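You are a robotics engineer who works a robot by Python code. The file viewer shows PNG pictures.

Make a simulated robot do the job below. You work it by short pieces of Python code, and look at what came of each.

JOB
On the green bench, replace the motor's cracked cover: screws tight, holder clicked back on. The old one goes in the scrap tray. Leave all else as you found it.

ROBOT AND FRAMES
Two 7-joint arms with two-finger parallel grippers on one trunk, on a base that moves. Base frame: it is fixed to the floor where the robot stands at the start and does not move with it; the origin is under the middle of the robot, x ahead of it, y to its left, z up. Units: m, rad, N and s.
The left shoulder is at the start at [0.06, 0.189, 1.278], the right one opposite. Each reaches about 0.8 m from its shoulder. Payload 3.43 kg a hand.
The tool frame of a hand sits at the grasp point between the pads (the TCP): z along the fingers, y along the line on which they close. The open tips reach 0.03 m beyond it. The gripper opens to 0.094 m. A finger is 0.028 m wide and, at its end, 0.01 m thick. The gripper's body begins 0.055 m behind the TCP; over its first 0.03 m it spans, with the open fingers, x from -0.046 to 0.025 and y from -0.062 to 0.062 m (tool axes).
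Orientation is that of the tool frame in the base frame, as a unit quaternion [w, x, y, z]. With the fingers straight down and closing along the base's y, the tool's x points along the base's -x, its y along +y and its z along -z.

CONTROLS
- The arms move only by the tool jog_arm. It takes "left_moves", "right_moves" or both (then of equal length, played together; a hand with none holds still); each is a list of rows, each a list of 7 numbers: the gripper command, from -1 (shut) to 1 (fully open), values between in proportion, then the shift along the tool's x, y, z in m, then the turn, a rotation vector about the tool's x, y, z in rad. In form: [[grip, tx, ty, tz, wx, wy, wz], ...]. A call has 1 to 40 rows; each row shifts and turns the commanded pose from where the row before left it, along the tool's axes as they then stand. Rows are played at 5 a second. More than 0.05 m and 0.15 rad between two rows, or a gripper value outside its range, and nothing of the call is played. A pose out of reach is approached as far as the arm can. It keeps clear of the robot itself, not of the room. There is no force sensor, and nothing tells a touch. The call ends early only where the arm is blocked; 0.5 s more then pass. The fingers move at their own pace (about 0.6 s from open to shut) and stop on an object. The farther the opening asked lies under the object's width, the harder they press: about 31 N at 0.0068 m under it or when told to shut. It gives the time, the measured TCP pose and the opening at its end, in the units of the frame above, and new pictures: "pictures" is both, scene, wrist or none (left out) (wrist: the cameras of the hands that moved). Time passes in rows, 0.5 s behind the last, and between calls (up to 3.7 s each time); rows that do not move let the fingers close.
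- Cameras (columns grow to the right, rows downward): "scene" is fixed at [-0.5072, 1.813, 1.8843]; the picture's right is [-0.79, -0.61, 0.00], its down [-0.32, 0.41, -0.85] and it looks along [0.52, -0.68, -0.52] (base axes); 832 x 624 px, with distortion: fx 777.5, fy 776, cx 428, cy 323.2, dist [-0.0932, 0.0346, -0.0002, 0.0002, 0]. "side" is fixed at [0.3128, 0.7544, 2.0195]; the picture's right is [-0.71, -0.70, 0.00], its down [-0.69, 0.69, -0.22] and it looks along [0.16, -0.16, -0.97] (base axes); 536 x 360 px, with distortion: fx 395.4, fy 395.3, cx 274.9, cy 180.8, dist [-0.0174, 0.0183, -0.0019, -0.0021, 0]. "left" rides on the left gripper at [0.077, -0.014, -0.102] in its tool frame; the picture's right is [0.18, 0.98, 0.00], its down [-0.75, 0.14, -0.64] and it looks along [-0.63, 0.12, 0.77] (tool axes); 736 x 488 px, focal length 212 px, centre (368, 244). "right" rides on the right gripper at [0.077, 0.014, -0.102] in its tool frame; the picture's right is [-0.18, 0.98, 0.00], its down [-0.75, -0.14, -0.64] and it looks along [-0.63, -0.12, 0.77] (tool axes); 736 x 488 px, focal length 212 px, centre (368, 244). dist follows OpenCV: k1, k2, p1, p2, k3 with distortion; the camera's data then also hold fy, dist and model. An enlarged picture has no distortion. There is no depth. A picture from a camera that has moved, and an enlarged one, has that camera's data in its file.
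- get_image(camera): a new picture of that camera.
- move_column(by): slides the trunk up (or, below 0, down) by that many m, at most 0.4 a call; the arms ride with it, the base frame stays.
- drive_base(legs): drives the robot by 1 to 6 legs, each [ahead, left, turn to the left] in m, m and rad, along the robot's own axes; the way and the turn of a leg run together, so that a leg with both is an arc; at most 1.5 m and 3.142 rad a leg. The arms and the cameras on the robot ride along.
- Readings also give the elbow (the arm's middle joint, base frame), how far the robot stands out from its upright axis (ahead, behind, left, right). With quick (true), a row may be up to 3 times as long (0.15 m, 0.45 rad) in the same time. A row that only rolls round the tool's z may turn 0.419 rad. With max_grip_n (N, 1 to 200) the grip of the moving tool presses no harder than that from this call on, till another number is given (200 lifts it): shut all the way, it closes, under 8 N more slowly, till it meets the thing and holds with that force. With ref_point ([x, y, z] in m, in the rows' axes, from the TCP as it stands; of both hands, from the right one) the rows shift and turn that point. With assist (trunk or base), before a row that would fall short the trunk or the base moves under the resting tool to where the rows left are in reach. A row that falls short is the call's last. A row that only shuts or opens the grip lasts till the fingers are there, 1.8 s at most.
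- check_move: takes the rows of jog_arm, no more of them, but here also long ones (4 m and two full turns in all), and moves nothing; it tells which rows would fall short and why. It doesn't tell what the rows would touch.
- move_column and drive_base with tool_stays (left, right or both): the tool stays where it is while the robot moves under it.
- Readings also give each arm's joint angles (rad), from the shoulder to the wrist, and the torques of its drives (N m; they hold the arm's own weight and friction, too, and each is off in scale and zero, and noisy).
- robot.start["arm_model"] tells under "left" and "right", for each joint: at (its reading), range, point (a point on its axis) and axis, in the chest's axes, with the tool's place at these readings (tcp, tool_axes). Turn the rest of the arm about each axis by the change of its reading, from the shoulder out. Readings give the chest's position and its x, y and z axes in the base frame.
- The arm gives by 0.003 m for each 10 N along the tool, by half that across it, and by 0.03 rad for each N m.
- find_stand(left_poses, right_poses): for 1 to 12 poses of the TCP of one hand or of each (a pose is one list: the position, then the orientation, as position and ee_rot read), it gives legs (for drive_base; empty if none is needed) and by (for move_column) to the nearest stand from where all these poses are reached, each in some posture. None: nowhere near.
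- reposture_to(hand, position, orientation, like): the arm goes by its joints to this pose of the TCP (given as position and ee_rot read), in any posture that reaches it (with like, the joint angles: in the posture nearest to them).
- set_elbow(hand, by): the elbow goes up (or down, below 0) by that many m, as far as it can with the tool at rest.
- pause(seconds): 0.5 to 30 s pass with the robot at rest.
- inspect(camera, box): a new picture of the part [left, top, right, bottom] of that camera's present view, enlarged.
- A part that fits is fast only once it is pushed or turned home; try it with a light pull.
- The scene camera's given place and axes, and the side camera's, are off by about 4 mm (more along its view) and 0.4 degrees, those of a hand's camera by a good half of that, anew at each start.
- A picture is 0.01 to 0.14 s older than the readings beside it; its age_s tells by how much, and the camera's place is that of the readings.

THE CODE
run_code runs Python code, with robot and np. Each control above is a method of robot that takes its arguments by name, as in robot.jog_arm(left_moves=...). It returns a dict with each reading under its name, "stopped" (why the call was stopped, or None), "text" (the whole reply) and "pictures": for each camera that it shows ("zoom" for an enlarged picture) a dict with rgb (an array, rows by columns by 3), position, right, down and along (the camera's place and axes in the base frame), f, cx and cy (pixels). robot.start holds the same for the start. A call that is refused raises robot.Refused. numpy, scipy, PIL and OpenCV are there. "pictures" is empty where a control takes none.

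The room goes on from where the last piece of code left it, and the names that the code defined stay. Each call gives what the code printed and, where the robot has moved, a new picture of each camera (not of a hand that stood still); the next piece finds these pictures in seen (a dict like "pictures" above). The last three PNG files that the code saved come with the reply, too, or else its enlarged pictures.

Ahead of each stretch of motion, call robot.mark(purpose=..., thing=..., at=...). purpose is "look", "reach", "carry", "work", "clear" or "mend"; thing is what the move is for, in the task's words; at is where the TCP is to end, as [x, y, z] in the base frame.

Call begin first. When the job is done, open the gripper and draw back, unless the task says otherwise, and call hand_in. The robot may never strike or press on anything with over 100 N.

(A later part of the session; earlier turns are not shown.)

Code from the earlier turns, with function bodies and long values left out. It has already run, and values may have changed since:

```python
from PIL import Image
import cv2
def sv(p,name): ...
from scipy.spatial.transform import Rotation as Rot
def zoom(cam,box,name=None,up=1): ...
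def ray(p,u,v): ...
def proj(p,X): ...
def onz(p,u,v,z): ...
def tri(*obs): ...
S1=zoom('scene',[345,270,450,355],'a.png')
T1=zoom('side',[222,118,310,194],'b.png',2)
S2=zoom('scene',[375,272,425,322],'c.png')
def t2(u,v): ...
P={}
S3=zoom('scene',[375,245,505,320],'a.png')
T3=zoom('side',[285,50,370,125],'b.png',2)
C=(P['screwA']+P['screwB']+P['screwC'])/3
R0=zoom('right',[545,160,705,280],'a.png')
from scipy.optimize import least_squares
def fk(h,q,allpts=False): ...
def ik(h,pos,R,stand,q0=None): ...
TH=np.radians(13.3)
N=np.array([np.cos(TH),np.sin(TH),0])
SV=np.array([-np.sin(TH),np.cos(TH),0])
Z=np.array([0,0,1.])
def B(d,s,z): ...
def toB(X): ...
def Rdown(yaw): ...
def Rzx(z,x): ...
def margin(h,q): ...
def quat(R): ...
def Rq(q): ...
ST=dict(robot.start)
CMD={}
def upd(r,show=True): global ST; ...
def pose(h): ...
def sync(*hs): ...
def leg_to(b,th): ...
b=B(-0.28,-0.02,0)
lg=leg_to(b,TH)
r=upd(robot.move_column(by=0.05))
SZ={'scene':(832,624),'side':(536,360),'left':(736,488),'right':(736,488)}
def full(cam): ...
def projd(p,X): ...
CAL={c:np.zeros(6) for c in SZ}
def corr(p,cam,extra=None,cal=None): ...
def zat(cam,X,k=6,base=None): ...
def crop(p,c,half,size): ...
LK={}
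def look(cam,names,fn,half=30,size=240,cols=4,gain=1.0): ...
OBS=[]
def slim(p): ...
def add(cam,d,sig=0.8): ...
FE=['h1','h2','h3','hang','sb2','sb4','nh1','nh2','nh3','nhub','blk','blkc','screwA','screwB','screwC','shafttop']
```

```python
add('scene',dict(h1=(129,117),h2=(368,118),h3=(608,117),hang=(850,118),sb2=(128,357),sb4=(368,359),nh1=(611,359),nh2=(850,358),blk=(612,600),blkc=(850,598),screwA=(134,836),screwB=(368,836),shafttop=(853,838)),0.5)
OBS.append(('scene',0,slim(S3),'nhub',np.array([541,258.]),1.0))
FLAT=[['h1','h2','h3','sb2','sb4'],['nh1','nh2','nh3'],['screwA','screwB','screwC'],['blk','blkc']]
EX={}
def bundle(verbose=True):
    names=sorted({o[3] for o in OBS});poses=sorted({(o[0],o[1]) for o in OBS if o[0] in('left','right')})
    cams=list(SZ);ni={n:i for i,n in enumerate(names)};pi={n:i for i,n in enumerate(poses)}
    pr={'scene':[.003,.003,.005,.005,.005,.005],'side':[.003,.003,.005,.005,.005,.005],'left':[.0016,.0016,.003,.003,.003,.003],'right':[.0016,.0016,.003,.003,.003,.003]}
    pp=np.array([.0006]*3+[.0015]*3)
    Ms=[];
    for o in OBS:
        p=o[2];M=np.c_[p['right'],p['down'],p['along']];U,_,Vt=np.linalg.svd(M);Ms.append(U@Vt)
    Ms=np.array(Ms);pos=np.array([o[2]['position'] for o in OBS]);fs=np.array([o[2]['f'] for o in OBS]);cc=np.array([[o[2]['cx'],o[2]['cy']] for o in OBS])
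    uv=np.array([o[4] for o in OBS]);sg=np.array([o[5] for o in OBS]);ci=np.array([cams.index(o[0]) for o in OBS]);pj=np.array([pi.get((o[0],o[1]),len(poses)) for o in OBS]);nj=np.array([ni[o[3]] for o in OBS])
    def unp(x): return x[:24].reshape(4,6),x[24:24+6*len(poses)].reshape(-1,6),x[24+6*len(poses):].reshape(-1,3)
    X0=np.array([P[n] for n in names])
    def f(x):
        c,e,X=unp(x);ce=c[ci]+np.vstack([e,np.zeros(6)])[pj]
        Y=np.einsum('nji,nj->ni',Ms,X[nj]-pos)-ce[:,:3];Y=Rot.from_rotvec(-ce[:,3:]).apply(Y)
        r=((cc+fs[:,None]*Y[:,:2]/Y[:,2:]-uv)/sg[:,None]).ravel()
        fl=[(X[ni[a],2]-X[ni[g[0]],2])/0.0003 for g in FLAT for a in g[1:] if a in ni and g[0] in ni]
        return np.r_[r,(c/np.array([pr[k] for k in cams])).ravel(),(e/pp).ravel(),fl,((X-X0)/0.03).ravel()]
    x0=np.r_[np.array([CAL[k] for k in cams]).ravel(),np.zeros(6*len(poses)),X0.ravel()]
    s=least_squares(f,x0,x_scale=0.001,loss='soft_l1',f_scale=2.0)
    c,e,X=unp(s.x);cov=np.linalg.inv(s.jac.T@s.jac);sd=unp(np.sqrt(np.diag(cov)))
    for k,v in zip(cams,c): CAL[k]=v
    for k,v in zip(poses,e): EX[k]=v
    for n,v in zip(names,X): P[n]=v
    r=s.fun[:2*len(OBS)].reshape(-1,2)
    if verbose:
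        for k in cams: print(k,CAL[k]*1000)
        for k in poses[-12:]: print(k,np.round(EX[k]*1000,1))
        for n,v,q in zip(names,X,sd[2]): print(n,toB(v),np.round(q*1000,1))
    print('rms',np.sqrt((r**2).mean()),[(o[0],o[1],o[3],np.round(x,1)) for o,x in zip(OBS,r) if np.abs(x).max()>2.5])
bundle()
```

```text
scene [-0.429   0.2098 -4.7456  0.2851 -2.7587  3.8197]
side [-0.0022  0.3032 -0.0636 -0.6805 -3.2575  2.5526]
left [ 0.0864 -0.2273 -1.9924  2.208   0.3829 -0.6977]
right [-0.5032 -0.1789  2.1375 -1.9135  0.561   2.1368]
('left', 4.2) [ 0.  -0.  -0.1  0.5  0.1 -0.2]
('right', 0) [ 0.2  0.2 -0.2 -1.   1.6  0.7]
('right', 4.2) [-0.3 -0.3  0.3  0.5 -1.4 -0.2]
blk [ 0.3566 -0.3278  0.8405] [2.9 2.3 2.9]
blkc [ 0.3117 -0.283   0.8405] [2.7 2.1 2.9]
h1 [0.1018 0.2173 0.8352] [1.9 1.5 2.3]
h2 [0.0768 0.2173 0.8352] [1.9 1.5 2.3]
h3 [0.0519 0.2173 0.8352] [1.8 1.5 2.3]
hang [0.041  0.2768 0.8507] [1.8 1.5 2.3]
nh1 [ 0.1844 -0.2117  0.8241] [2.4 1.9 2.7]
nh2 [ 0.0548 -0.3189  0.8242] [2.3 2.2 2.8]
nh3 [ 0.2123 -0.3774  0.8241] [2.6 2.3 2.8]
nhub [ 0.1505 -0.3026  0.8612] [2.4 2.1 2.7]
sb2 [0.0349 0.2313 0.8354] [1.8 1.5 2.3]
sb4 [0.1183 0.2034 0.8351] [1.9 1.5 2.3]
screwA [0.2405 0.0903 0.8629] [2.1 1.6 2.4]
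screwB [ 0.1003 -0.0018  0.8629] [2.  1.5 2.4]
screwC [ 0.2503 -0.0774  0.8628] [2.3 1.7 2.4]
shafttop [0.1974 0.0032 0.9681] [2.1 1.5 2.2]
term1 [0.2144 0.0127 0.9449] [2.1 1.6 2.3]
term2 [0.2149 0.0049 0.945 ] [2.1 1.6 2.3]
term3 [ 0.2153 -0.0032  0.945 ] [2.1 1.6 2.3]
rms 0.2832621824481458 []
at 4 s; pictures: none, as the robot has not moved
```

```python
def circ(c,r,z=None,n=72):
    a=np.linspace(0,2*np.pi,n+1);c=np.array(c,float).copy()
    if z is not None: c[2]=z
    return c+r*np.c_[np.cos(a),np.sin(a),0*a]
def over(p,cam,lines,fn,up=1,pts=(),gain=1.0,box=None,col=(0,255,255)):
    q=corr(p,cam,EX.get((cam,p.get('t'))));im=p['rgb'];x0=y0=0
    if box is not None: x0,y0,x1,y1=[int(b) for b in box];x0=max(x0,0);y0=max(y0,0);im=im[y0:y1,x0:x1]
    im=np.clip(cv2.resize(im,None,fx=up,fy=up,interpolation=cv2.INTER_CUBIC)*gain,0,255).astype(np.uint8)
    def px(X): return (proj(q,X)-[x0,y0]+.5)*up-.5
    for L in lines:
        for u,v in px(L):
            if abs(u)<5000 and abs(v)<5000: cv2.circle(im,(int(round(u)),int(round(v))),1,col,-1)
    for X in pts:
        u,v=px(X);cv2.drawMarker(im,(int(round(u)),int(round(v))),(0,255,0),cv2.MARKER_CROSS,9,1)
    if fn: Image.fromarray(im).save(fn)
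    return im
C=(P['screwA']+P['screwB']+P['screwC'])/3;print(toB(C))
cS=corr(S2,'scene');cT=corr(T1,'side')
P['captop'],e=tri((cS,492,107),(cT,*t2(602,251)));print(toB(P['captop']),e)
sh=P['shafttop'];cp=P['captop']
def zof(p,u,v,c,r):
    # height at which the ray meets the near side of an upright cylinder
    o,d=ray(p,u,v);a=d[:2]@d[:2];w=o[:2]-c[:2];b=2*w@d[:2];t=(-b-np.sqrt(b*b-4*a*(w@w-r*r)))/(2*a);return o[2]+t*d[2]
dist=np.linalg.norm(sh-cS['position']);k=dist/S2['f'];print('mm/px',k*1000)
print('shaft up',72*k,'low',84*k,'ring',96*k,'cup',170*k,'cap',145*k,'hub',248*k,'hole',96*k)
print('cup top',zof(cS,497,301,cp,0.0165),'cup bottom',zof(cS,499,391,cp,0.0165))
print('ring top',zof(cS,368,294,sh,0.0095),'ring bottom',zof(cS,370,355,sh,0.0095))
print('hub top',zof(cS,377,546,sh,0.024),'hub bottom',zof(cS,377,587,sh,0.024))
c1=corr(S1,'scene');k1=dist/S1['f'];print('rim',618*k1,'dome',514*k1)
print('dome step top',zof(c1,414,507,C,0.0875),'bottom',zof(c1,414,525,C,0.0875),'rim top',zof(c1,414,557,C,0.105),'mid',zof(c1,414,570,C,0.105),'bottom',zof(c1,414,582,C,0.105))
for uv in [(231,274),(297,284),(282,218)]: print('term corner',toB(onz(cS,*uv,0.9445)))
print('term bottom',zof(cS,233,335,onz(cS,231,274,0.9445),0.002))
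print('wire top',zof(cS,363,98,sh,0.004),'tab',zof(cS,500,60,cp,0.003))
```

```text
[0.197  0.0037 0.8629]
[0.1702 0.0015 0.9852] [0.0001, 0.0001]
mm/px 0.19776290606422584
shaft up 0.01423892923662426 low 0.016612084109394968 ring 0.01898523898216568 cup 0.03361969403091839 cap 0.028675621379312746 hub 0.049045200703928 hole 0.01898523898216568
cup top 0.9509297955123948 cup bottom 0.9305821659773637
ring top 0.9433153242301353 ring bottom 0.9294231786726599
hub top 0.8938823041285163 hub bottom 0.8843513637029845
rim 0.20760439450063997 dome 0.1726677326429271
dome step top 0.8660756672643684 bottom 0.8589903898811155 rim top 0.8577009322690037 mid 0.8525872481360195 bottom 0.8478539998050176
term corner [0.2208 0.0174 0.9445]
term corner [0.207  0.0157 0.9445]
term corner [ 0.2218 -0.0072  0.9445]
term bottom 0.9317269507370581
wire top 0.9843037282630817 tab 0.9967933442172766
at 4 s; pictures: none, as the robot has not moved
```

```python
def G(w): return float(np.clip(2*w/0.094-1,-1,1))
def interp(a,b,t):
    rv=Rot.from_matrix(a[1].T@b[1]).as_rotvec()
    return [a[0]+(b[0]-a[0])*t,a[1]@Rot.from_rotvec(rv*t).as_matrix(),a[2]+(b[2]-a[2])*t]
def plan(h,wps,v=0.035,w=0.13,n=None,blend=0.35,ease=True):
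    W=[list(CMD[h])]
    for x in wps:
        p,R,g=(list(x)+[None]*3)[:3]
        W.append([W[-1][0] if p is None else np.array(p,float),W[-1][1] if R is None else R,W[-1][2] if g is None else g])
    D=[W[0]];cur=W[0]
    for i in range(1,len(W)):
        if i<len(W)-1 and blend>0:
            a=interp(W[i-1],W[i],1-blend);b=interp(W[i],W[i+1],blend)
            D+=[interp(cur,a,t) for t in np.linspace(0,1,21)[1:]]
            D+=[interp(interp(a,W[i],t),interp(W[i],b,t),t) for t in np.linspace(0,1,21)[1:]];cur=b
        else:
            D+=[interp(cur,W[i],t) for t in np.linspace(0,1,21)[1:]];cur=W[i]
    m=np.r_[0,np.cumsum([max(np.linalg.norm(b[0]-a[0])/v,Rot.from_matrix(a[1].T@b[1]).magnitude()/w,1e-6) for a,b in zip(D,D[1:])])]
    n=n or max(1,int(np.ceil(m[-1]+(2 if ease and m[-1]>2 else 0)-1e-3)))
    wt=np.ones(n)
    if ease and n>=5: wt[[0,-1]]=0.33;wt[[1,-2]]=0.7
    s=np.cumsum(wt)/wt.sum()*m[-1];out=[]
    for x in s:
        i=min(max(np.searchsorted(m,x-1e-9),1),len(D)-1);out.append(interp(D[i-1],D[i],min(1,(x-m[i-1])/(m[i]-m[i-1]))))
    return out
def rows(h,poses,start=None):
    a=start or CMD[h];out=[]
    for b in poses:
        out.append([float(np.clip(b[2],-1,1))]+[float(x) for x in a[1].T@(b[0]-a[0])]+[float(x) for x in Rot.from_matrix(a[1].T@b[1]).as_rotvec()]);a=b
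    return out
def play(left=None,right=None,show=True,**kw):
    d={h:list(p) for h,p in (('left',left),('right',right)) if p}
    n=max(len(p) for p in d.values())
    for p in d.values(): p+= [p[-1]]*(n-len(p))
    for i in range(0,n,40):
        r=robot.jog_arm(**{h+'_moves':rows(h,p[i:i+40]) for h,p in d.items()},**kw);upd(r,False)
        for h,p in d.items(): CMD[h]=list(p[i:i+40][-1])
        if r['stopped']: print('STOPPED',r['stopped'],r['text']);break
    if show:
        for h in d: rep(h)
    return r
def rep(h):
    p,R=pose(h);c=CMD[h]
    e=p-c[0];print('t',ST['t'],h,'B',toB(p),'err(mm)',np.round(np.array([N@e,SV@e,e[2]])*1000,1),'rot',np.round(Rot.from_matrix(R@c[1].T).as_rotvec()*1000,0),'w',ST[h+'_width'],'q',np.round(ST[h+'_joint angles'],2),'tq',ST[h+'_joint torques'])
def chk(h,poses):
    r=robot.check_move(**{h+'_moves':rows(h,poses[:40])});print(r['text'])
sync()
HY=TH+np.radians(4.0);RH=Rdown(HY-np.pi/2)
pH=B(0.1874,0.0028,0.960)
pl=plan('right',[(pH+Z*0.085,RH,1.0)]);print(len(pl));chk('right',pl)
robot.mark(purpose='reach',thing='holder',at=list(pH))
play(right=pl)
look('right',['screwA','screwB','screwC','shafttop','term1','term2','term3','nh1','nh2','nhub','blk','blkc'],'a.png')
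```

```text
14
every row is in reach
t 8.0 right B [0.1861 0.0018 1.0455] err(mm) [-1.3 -1.   0.5] rot [3. 8. 5.] w 0.0939 q [-0.47  0.88  0.28  1.41  0.01  0.57  1.96] tq [-0.21, -12.53, -7.81, -3.99, 0.06, 0.0, 0.13]
at 8 s; pictures: scene, right, side, a.png
```

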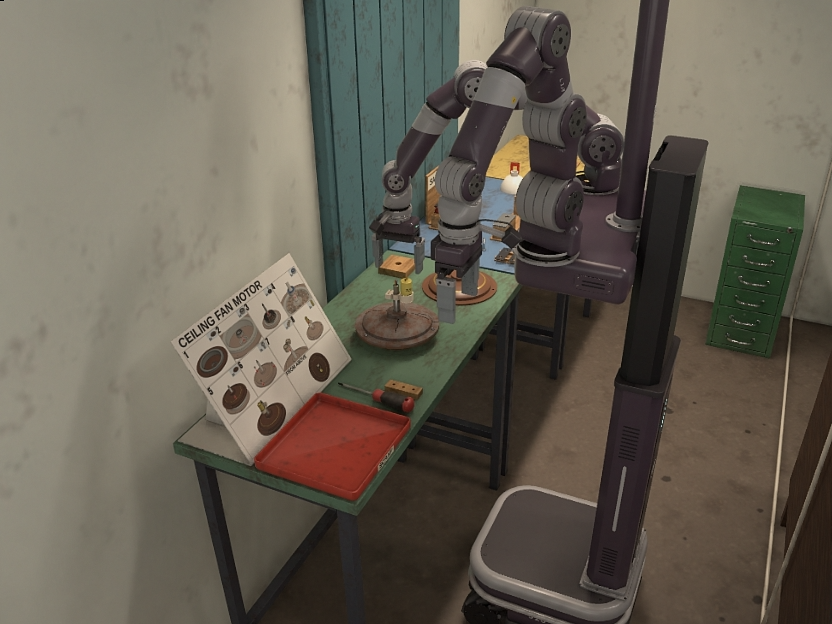

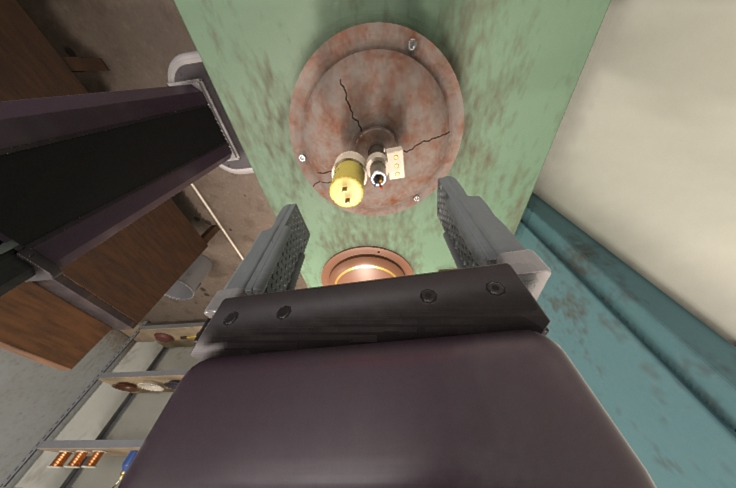

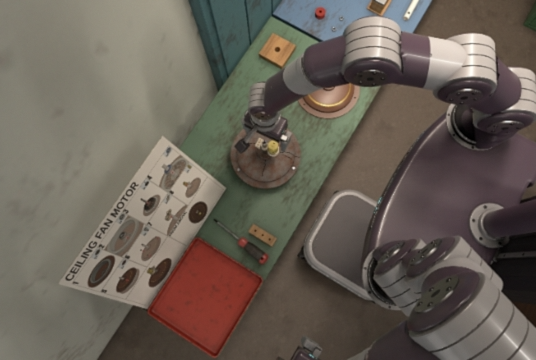

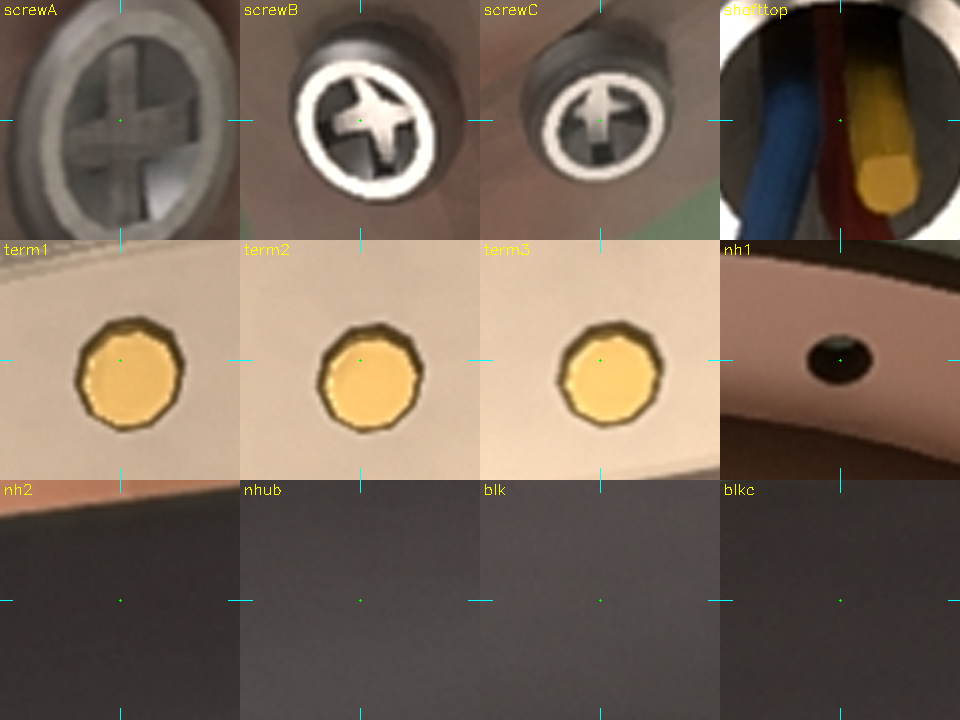

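```python
add('right',dict(screwA=(128,136),screwB=(365,128),screwC=(605,126),shafttop=(838,128),term1=(130,376),term2=(370,380),term3=(610,376),nh1=(839,360)),1.0)
bundle()
def ortho(p,c,half,size,z=None):
    # top view in bench axes (up = into the bench, left = +s) of the plane through c
    cam=p['cam'];q=corr(p,cam,EX.get((cam,p.get('t'))));c=np.array(c,float).copy()
    if z is not None: c[2]=z
    g=(np.arange(size)+.5-size/2)*2*half/size;U,V=np.meshgrid(g,g)
    uv=proj(q,c-U[...,None]*SV-V[...,None]*N).astype(np.float32)
    return cv2.remap(p['rgb'],uv[...,0],uv[...,1],cv2.INTER_CUBIC)
def ticks(t):
    t=t.copy();s=t.shape[0];m=s//2
    for a,b in [((m,0),(m,12)),((m,s-12),(m,s)),((0,m),(12,m)),((s-12,m),(s,m))]: cv2.line(t,a,b,(0,255,255),1)
    cv2.circle(t,(m,m),1,(0,255,0),-1);return t
ts=[ticks(ortho(zat('right',P['screw'+k]),P['screw'+k],0.005,300,z=P['screw'+k][2]-0.000)) for k in 'ABC']
ts2=[ticks(ortho(LK[('side','screw'+k)][0],P['screw'+k],0.005,300)) for k in 'ABC']
Image.fromarray(np.vstack([np.hstack(ts),np.hstack(ts2)])).save('a.png')
q=zat('right',B(0.1874,0.003,0.95),k=5);sv(q,'b.png')
Image.fromarray(ticks(ortho(q,B(0.1874,0.003,0.944),0.04,800))).save('c.png')
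```

```text
scene [-0.4996 -0.0395 -4.9898  0.3645 -2.6516  4.2445]
side [ 0.3204  0.344  -0.1308 -0.3722 -3.4138  2.9542]
left [-0.0298 -0.1067 -2.063   2.14    0.0951 -0.6327]
right [-0.8684 -0.3674  1.851  -2.6698  0.6833  2.4253]
('left', 4.2) [-0.  -0.  -0.1  0.5  0.  -0.2]
('right', 0) [ 0.2  0.3 -0.2 -0.8  1.3  0.9]
('right', 4.2) [-0.3 -0.2  0.3  0.4 -1.5 -0.1]
('right', 8.0) [-0.  -0.1 -0.  -0.3  0.3 -0.2]
blk [ 0.3565 -0.3282  0.8409] [1.3 1.2 2.3]
blkc [ 0.3116 -0.2834  0.8409] [1.2 1.2 2.3]
h1 [0.1019 0.217  0.8355] [0.9 0.9 1.8]
h2 [0.0769 0.217  0.8355] [0.9 0.9 1.8]
h3 [0.052  0.217  0.8354] [0.9 0.9 1.8]
hang [0.0411 0.2765 0.8509] [0.9 1.  1.8]
nh1 [ 0.1843 -0.2119  0.8245] [0.9 1.  2.1]
nh2 [ 0.0547 -0.3191  0.8246] [0.9 1.2 2.2]
nh3 [ 0.2122 -0.3776  0.8245] [1.1 1.3 2.2]
nhub [ 0.1504 -0.3029  0.8616] [1.  1.1 2.2]
sb2 [0.035  0.231  0.8356] [0.9 0.9 1.8]
sb4 [0.1183 0.203  0.8354] [0.9 0.9 1.8]
screwA [0.2405 0.0899 0.8632] [0.8 0.8 1.9]
screwB [ 0.1003 -0.0021  0.8632] [0.8 0.8 1.9]
screwC [ 0.2503 -0.0778  0.8631] [0.9 0.8 1.9]
shafttop [0.1971 0.0033 0.9687] [0.8 0.8 1.8]
term1 [0.2145 0.0123 0.9452] [0.8 0.8 1.8]
term2 [0.2149 0.0044 0.9453] [0.8 0.8 1.8]
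term3 [ 0.2154 -0.0036  0.9453] [0.8 0.8 1.8]
rms 0.32149180472268746 []
at 8 s; pictures: a.png, b.png, c.png
```

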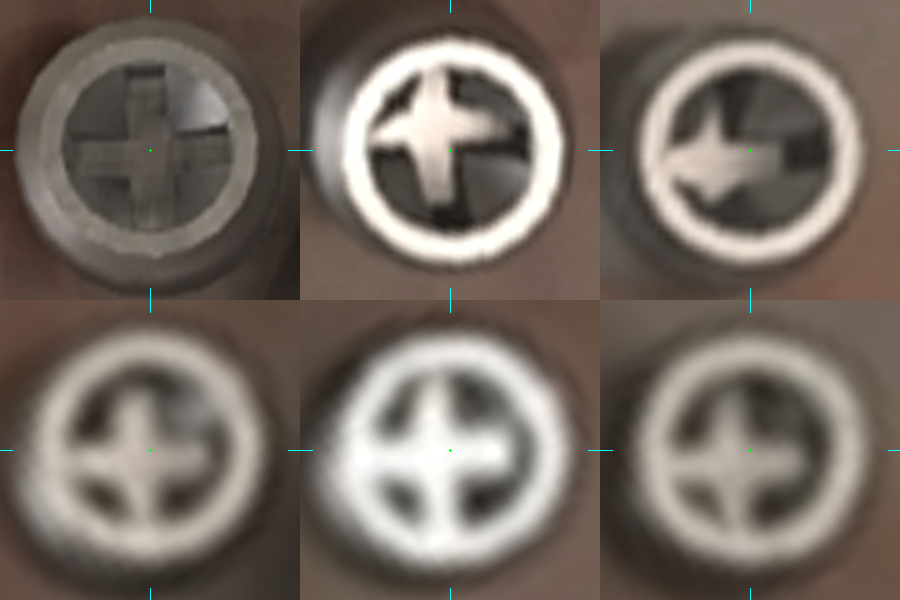

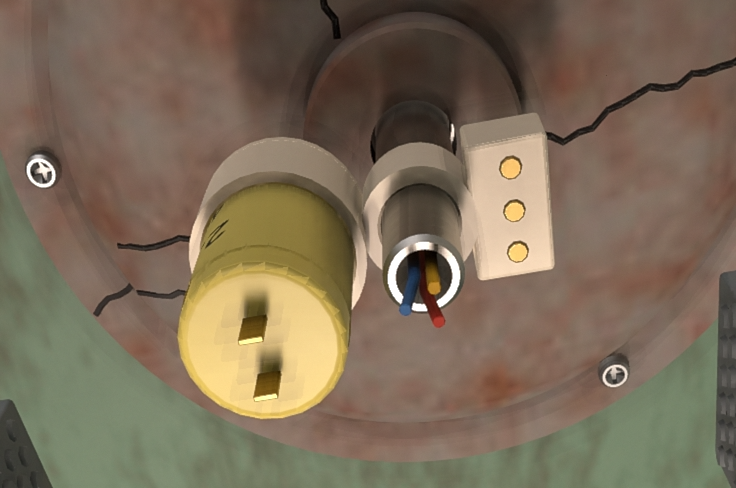

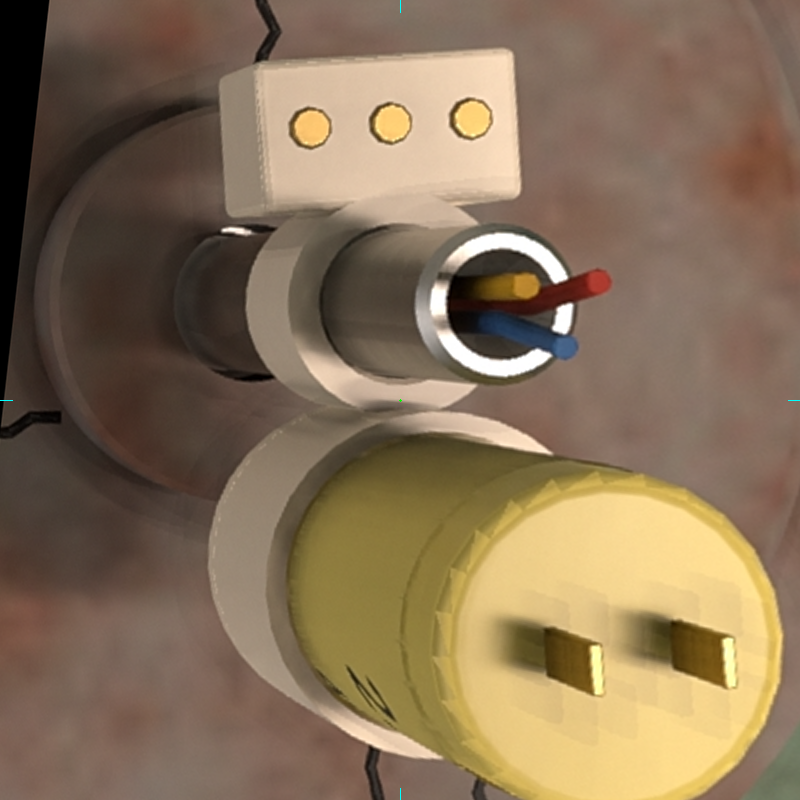

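```python
HY=TH+np.radians(3.2);RH=Rdown(HY-np.pi/2)
pH=B(0.1877,0.0028,0.961)
def errs(h):
    p,R=pose(h);c=CMD[h];return p-c[0],R@c[1].T
e,Re=errs('right')
Rc=Rot.from_rotvec(-0.6*Rot.from_matrix(Re).as_rotvec()).as_matrix()@RH
play(right=plan('right',[(pH-0.6*e,Rc,G(0.084))],v=0.025))
q=zat('right',B(0.1874,0.003,0.945),k=3);sv(q,'a.png')
Sx=zat('scene',B(0.1874,0.003,0.94),k=7);sv(Sx,'b.png')
```

```text
t 9.9 right B [0.1866 0.0032 0.962 ] err(mm) [-1.9 -0.2  1.3] rot [-2. -0.  3.] w 0.0839 q [-0.48  1.09  0.31  1.27 -0.01  0.47  2.  ] tq [-0.31, -13.24, -7.73, -3.84, 0.12, 0.08, 0.15]
at 10 s; pictures: scene, right, side, a.png, b.png
```

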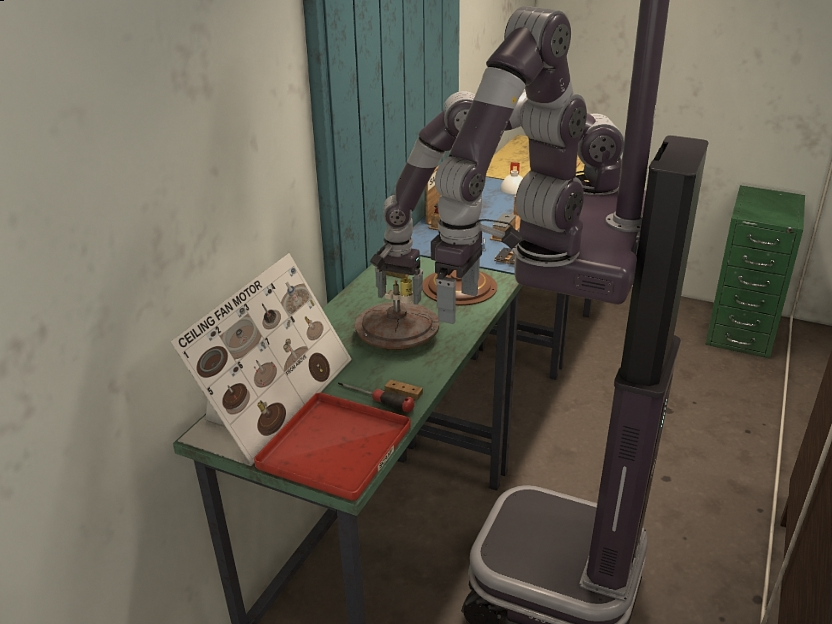

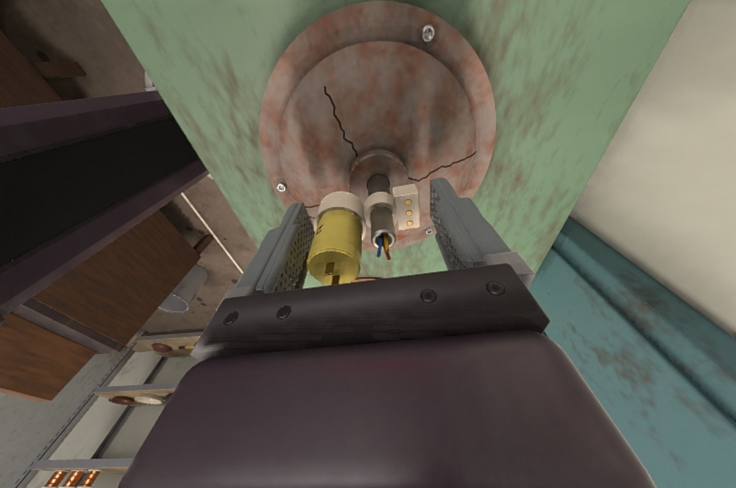

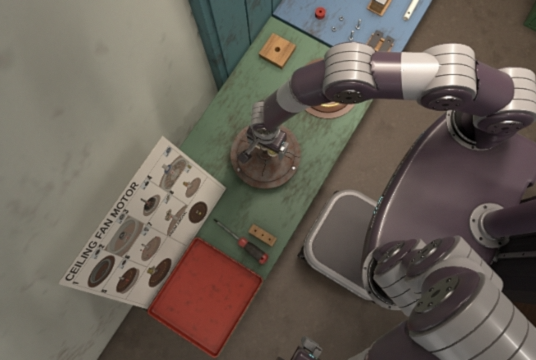

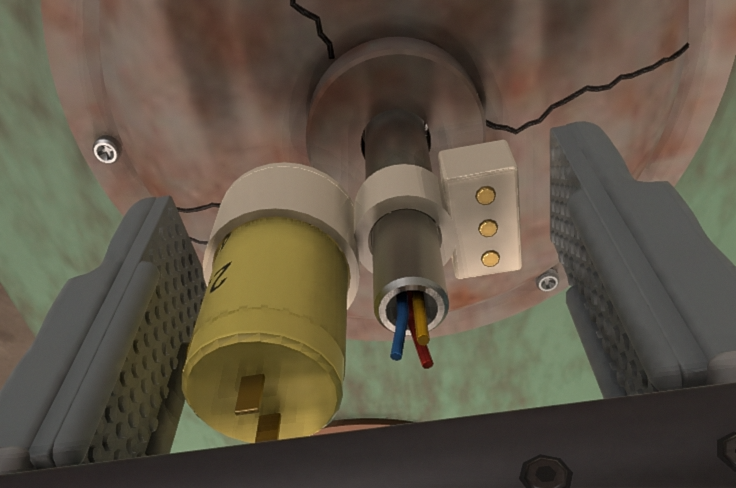

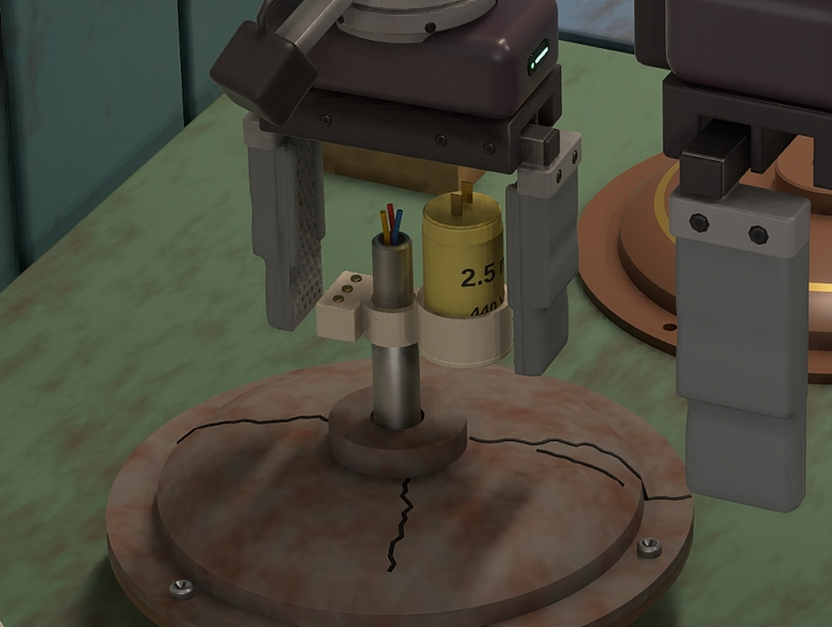

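```python
def seg(a,b,n=15): return np.linspace(a,b,n)
def fingers(h,p=None,R=None,w=None):
    if p is None: p,R=pose(h)
    w=ST[h+'_width'] if w is None else w;L=[]
    for s in (-1,1):
        c=[np.array([x,s*w/2,z]) for x,z in [(-.014,-.03),(-.014,.03),(.014,.03),(.014,-.03)]]
        for i in range(3): L.append(p+seg(c[i],c[i+1])@R.T)
    return L
sh=P['shafttop']
mod=[circ(sh,0.0072,n=24),circ(B(0.1702,0.0017,0),0.0168,0.951,36),circ(B(0.1702,0.0017,0),0.0168,0.931,36),circ(sh,0.0245,0.8945,36)]
over(q,'right',fingers('right')+mod,'a.png',up=1.5)
over(Sx,'scene',fingers('right')+mod,'b.png',up=2.5,box=[220,150,620,450],gain=1.4)
look('right',['screwA','screwB','screwC','term1','term2','term3'],'c.png',half=50,cols=3,size=300)
```

```text
at 10 s; pictures: a.png, b.png, c.png
```

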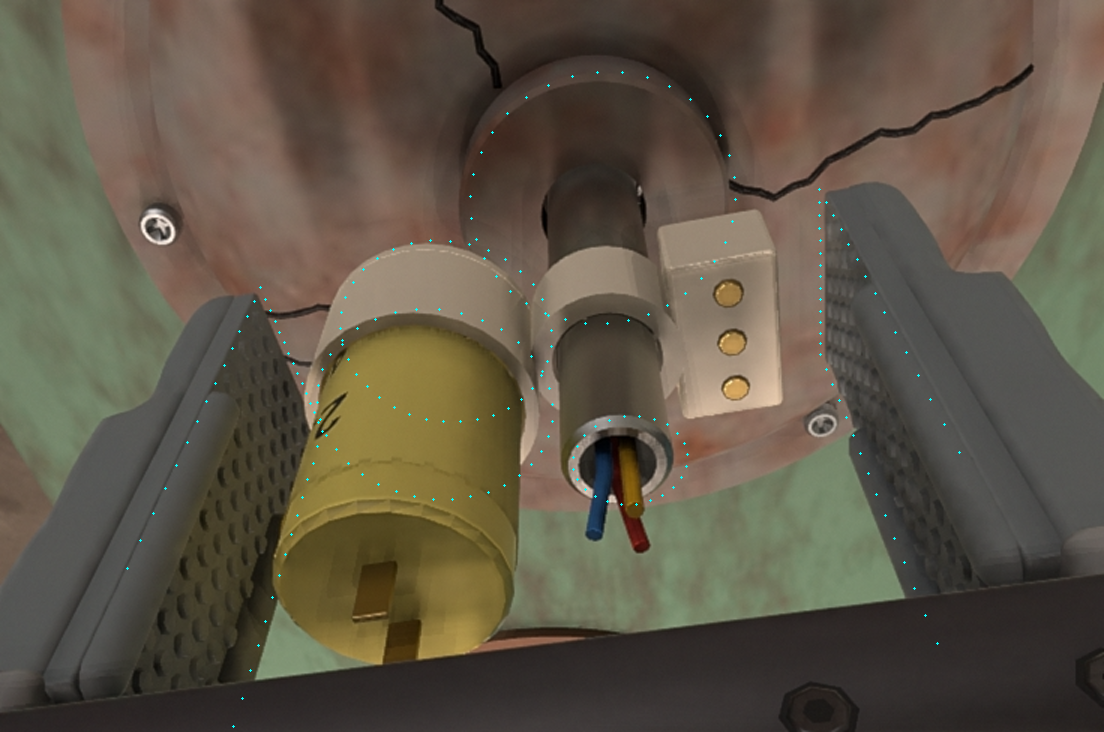

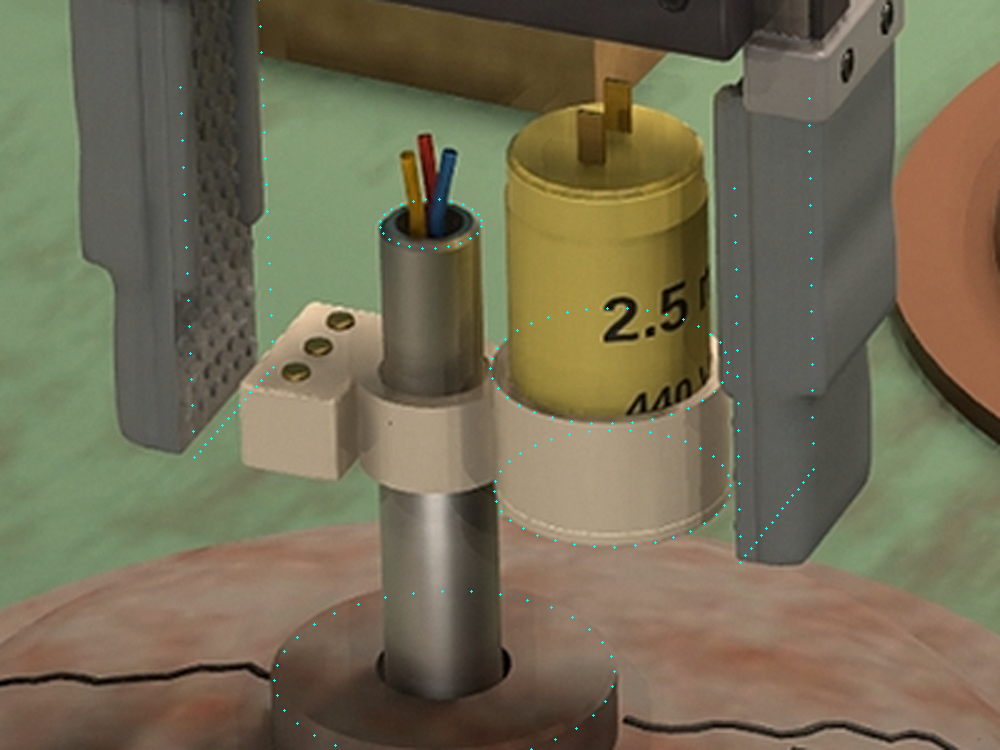

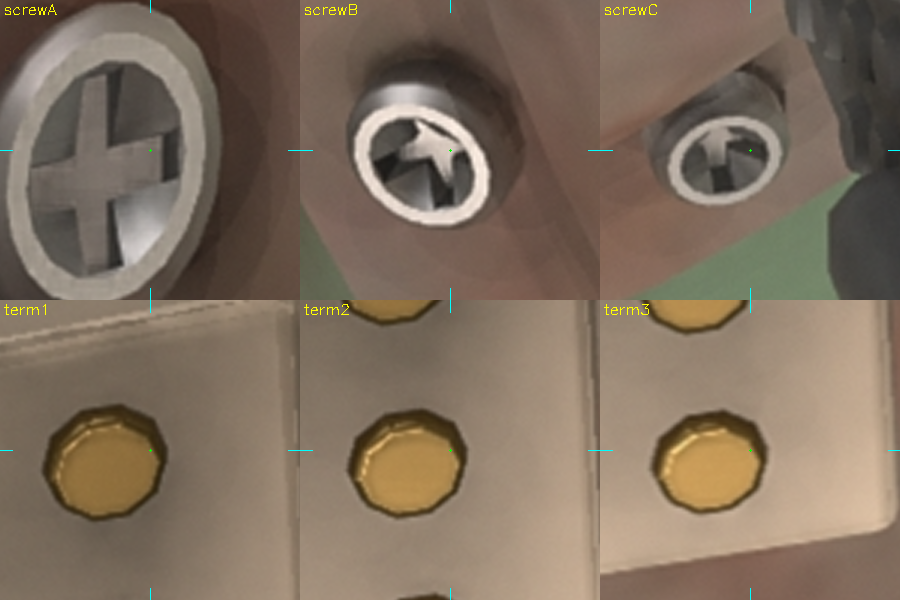

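```python
add('right',dict(screwA=(104,168),screwB=(421,165),screwC=(725,161),term1=(104,465),term2=(406,465),term3=(709,463)),1.0)
bundle(False);print(EX[('right',ST['t'])]*1000)
Smot0=zat('scene',B(0.197,0.003,0.90),k=6)
robot.mark(purpose='work',thing='holder: pull it off the shaft',at=list(pH+Z*0.06))
play(right=plan('right',[(None,None,-1)],n=1))
HOLD0=[x.copy() if hasattr(x,'copy') else x for x in CMD['right']];HOLDm=pose('right')
Hq0=zat('right',B(0.1874,0.003,0.945),k=3)
play(right=plan('right',[(CMD['right'][0]+Z*0.008,)],n=4))
Sx=zat('scene',B(0.197,0.003,0.90),k=6)
Image.fromarray(np.hstack([Smot0['rgb'][100:600,150:700],Sx['rgb'][100:600,150:700]])).save('a.png')
q=zat('right',B(0.1874,0.003,0.953),k=3);Image.fromarray(np.hstack([Hq0['rgb'][:,100:650],q['rgb'][:,100:650]])).save('b.png')
```

```text
rms 0.3195677306324706 []
[ 0.6698 -0.2035  0.0328  0.7445  0.3009  0.58  ]
t 10.8 right B [0.1866 0.0034 0.9622] err(mm) [-1.9 -0.   1.5] rot [-4.  4.  1.] w 0.0682 q [-0.48  1.1   0.3   1.26 -0.01  0.48  2.  ] tq [-0.54, -12.99, -8.21, -4.35, 0.09, -0.35, 0.16]
t 11.9 right B [0.1882 0.0029 0.9703] err(mm) [-0.2 -0.5  1.6] rot [1. 3. 6.] w 0.0682 q [-0.48  1.07  0.31  1.28 -0.    0.48  1.99] tq [0.09, -12.99, -8.32, -3.98, 0.06, -0.05, 0.11]
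at 12 s; pictures: scene, right, side, a.png, b.png
```

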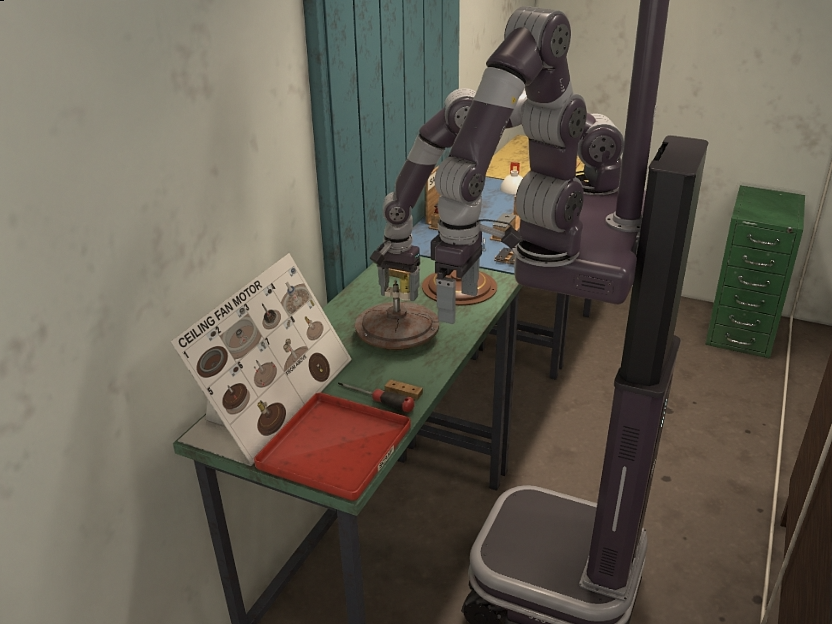

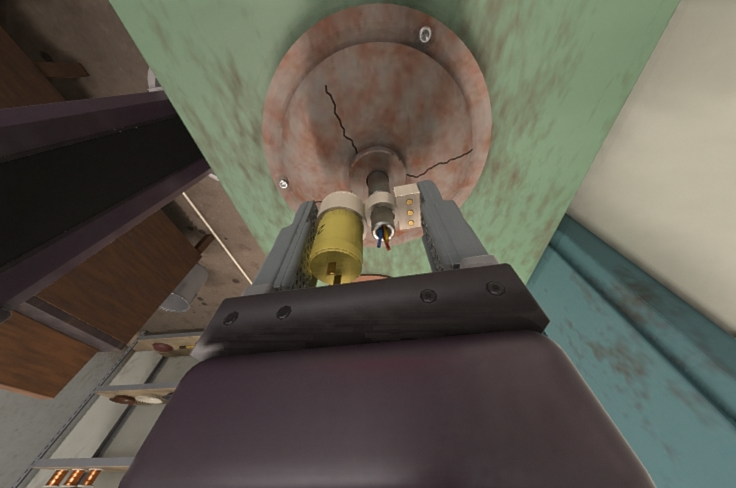

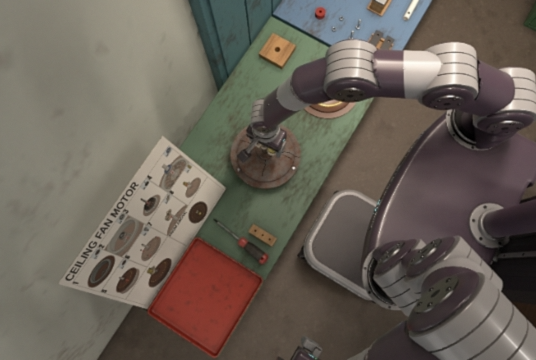

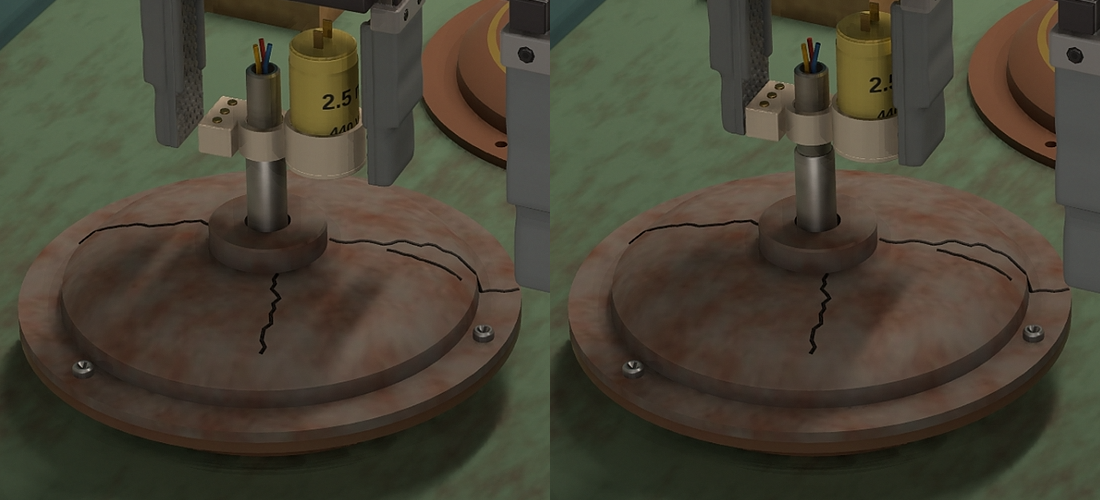

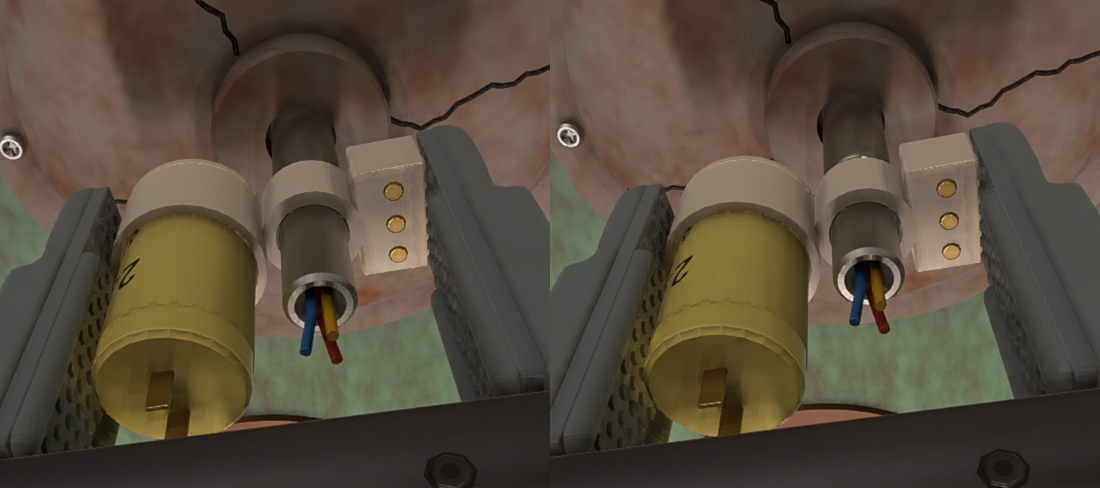

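```python
p0=CMD['right'][0].copy()
pPark=B(0.085,-0.150,0.8205+0.0314-0.0012)
a=plan('right',[(p0+Z*0.03,)],v=0.012,ease=False)
sav=CMD['right'];CMD['right']=a[-1]
b=plan('right',[(p0+Z*0.085,),(pPark+Z*0.12+SV*0.0,),(pPark+Z*0.006,)],v=0.032,blend=0.3)
CMD['right']=sav
print([np.round(toB(x[0]),3).tolist() for x in a+b]);chk('right',a+b)
```

```text
[[0.188, 0.003, 0.979], [0.188, 0.003, 0.989], [0.188, 0.003, 0.999], [0.188, 0.003, 1.009], [0.188, 0.003, 1.031], [0.177, -0.014, 1.042], [0.16, -0.039, 1.031], [0.144, -0.062, 1.018], [0.128, -0.086, 1.005], [0.112, -0.11, 0.992], [0.097, -0.132, 0.976], [0.087, -0.148, 0.951], [0.085, -0.15, 0.92], [0.085, -0.15, 0.889], [0.085, -0.15, 0.867], [0.085, -0.15, 0.857]]
every row is in reach
at 12 s; pictures: scene, side
```

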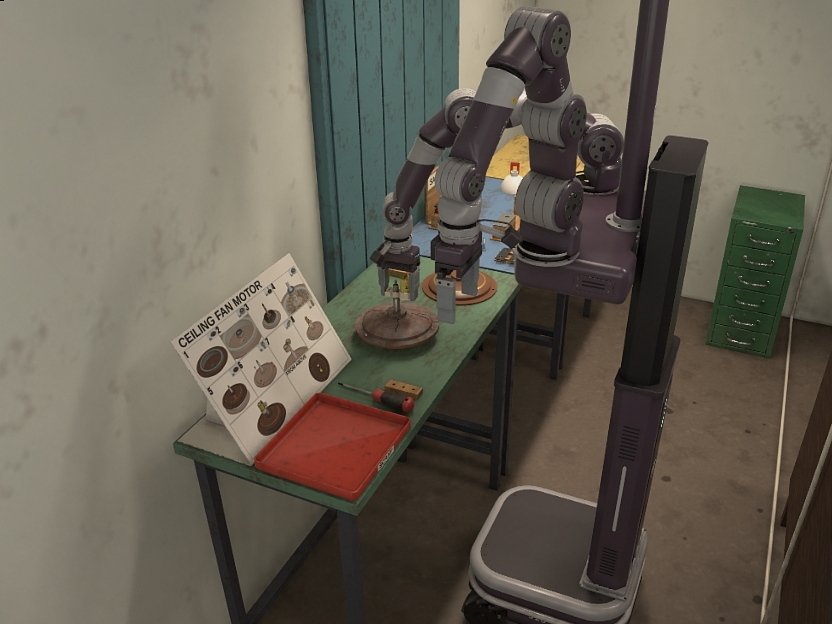

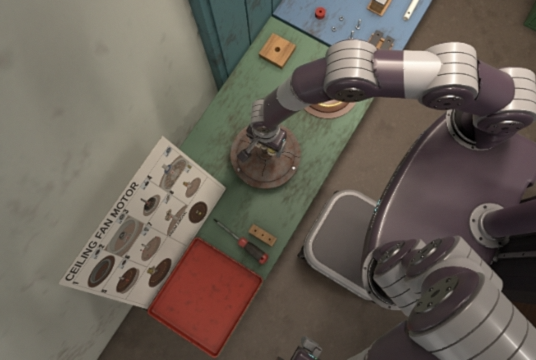

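```python
robot.mark(purpose='carry',thing='holder: park it on the bench',at=list(pPark))
play(right=a+b)
Sx=zat('scene',pPark,k=8);sv(Sx,'a.png')
look('right',['screwA','screwB','screwC','shafttop','nh1','nh2','nh3','nhub'],'b.png',half=50)
```

```text
t 15.5 right B [ 0.0822 -0.1507  0.8581] err(mm) [-2.8 -0.7  1.4] rot [-1.  1.  6.] w 0.0682 q [-0.18  1.16  0.55  1.53  0.01 -0.09  1.69] tq [-0.11, -11.04, -4.69, -1.34, 0.01, -0.03, 0.18]
at 16 s; pictures: scene, right, side, a.png, b.png
```

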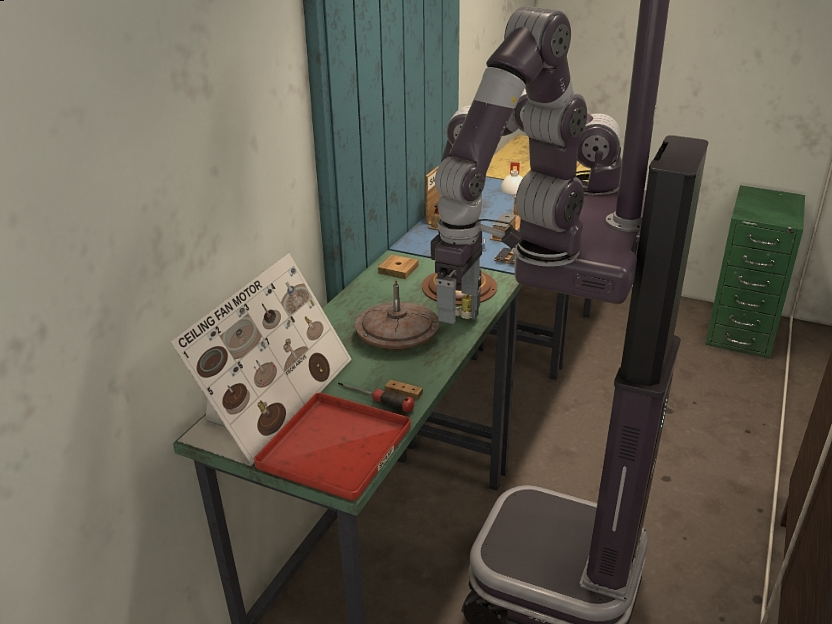

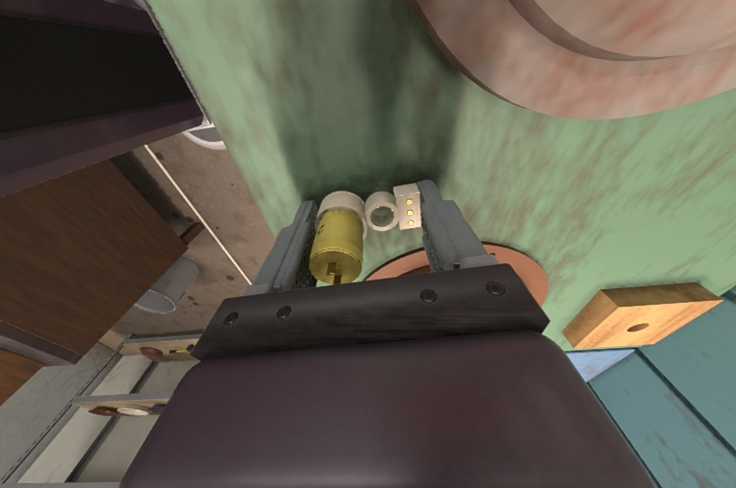

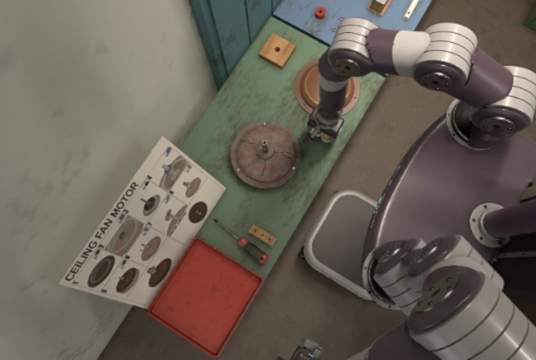

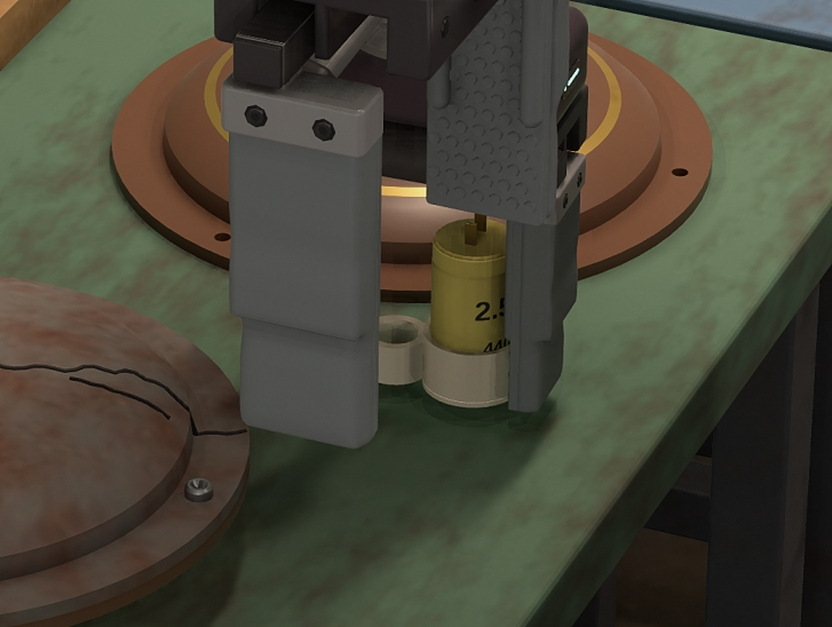

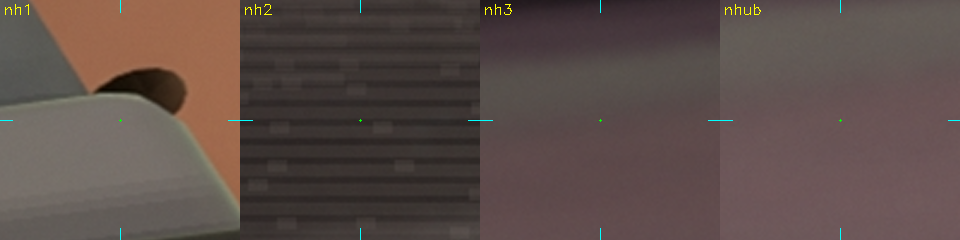

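```python
def sweep(pa,pb,c,half,zs,size=120):
    out=[]
    for z in zs:
        A=cv2.GaussianBlur(ortho(pa,c,half,size,z).astype(np.float32),(0,0),1.2);Bm=cv2.GaussianBlur(ortho(pb,c,half,size,z).astype(np.float32),(0,0),1.2)
        A=A[...,1]-cv2.GaussianBlur(A[...,1],(0,0),8);Bm=Bm[...,1]-cv2.GaussianBlur(Bm[...,1],(0,0),8)
        out.append((A*Bm).sum()/np.sqrt((A*A).sum()*(Bm*Bm).sum()))
    i=int(np.argmax(out));return round(zs[i],4),round(float(out[i]),2)
zs=np.arange(0.812,0.83,0.0003)
for c in [B(0.15,0.16,0.82),B(0.04,0.08,0.82),B(0.24,-0.18,0.82),B(0.33,-0.12,0.82)]:
    pa=zat('scene',c);pb=zat('side',c);print(toB(c),sweep(pa,pb,c,0.025,zs))
    pc=zat('right',c,k=2)
    if pc is not None: print('   hand',sweep(pa,pc,c,0.025,zs),sweep(pb,pc,c,0.025,zs))
Hq1=zat('right',pose('right')[0]-Z*0.017,k=4);sv(Hq1,'a.png')
```

```text
[0.15 0.16 0.82] (np.float64(0.8198), 0.89)
[0.04 0.08 0.82] (np.float64(0.8201), 0.95)
[ 0.24 -0.18  0.82] (np.float64(0.8198), 0.69)
   hand (np.float64(0.8228), 0.74) (np.float64(0.8201), 0.88)
[ 0.33 -0.12  0.82] (np.float64(0.8201), 0.5)
at 16 s; pictures: a.png
```

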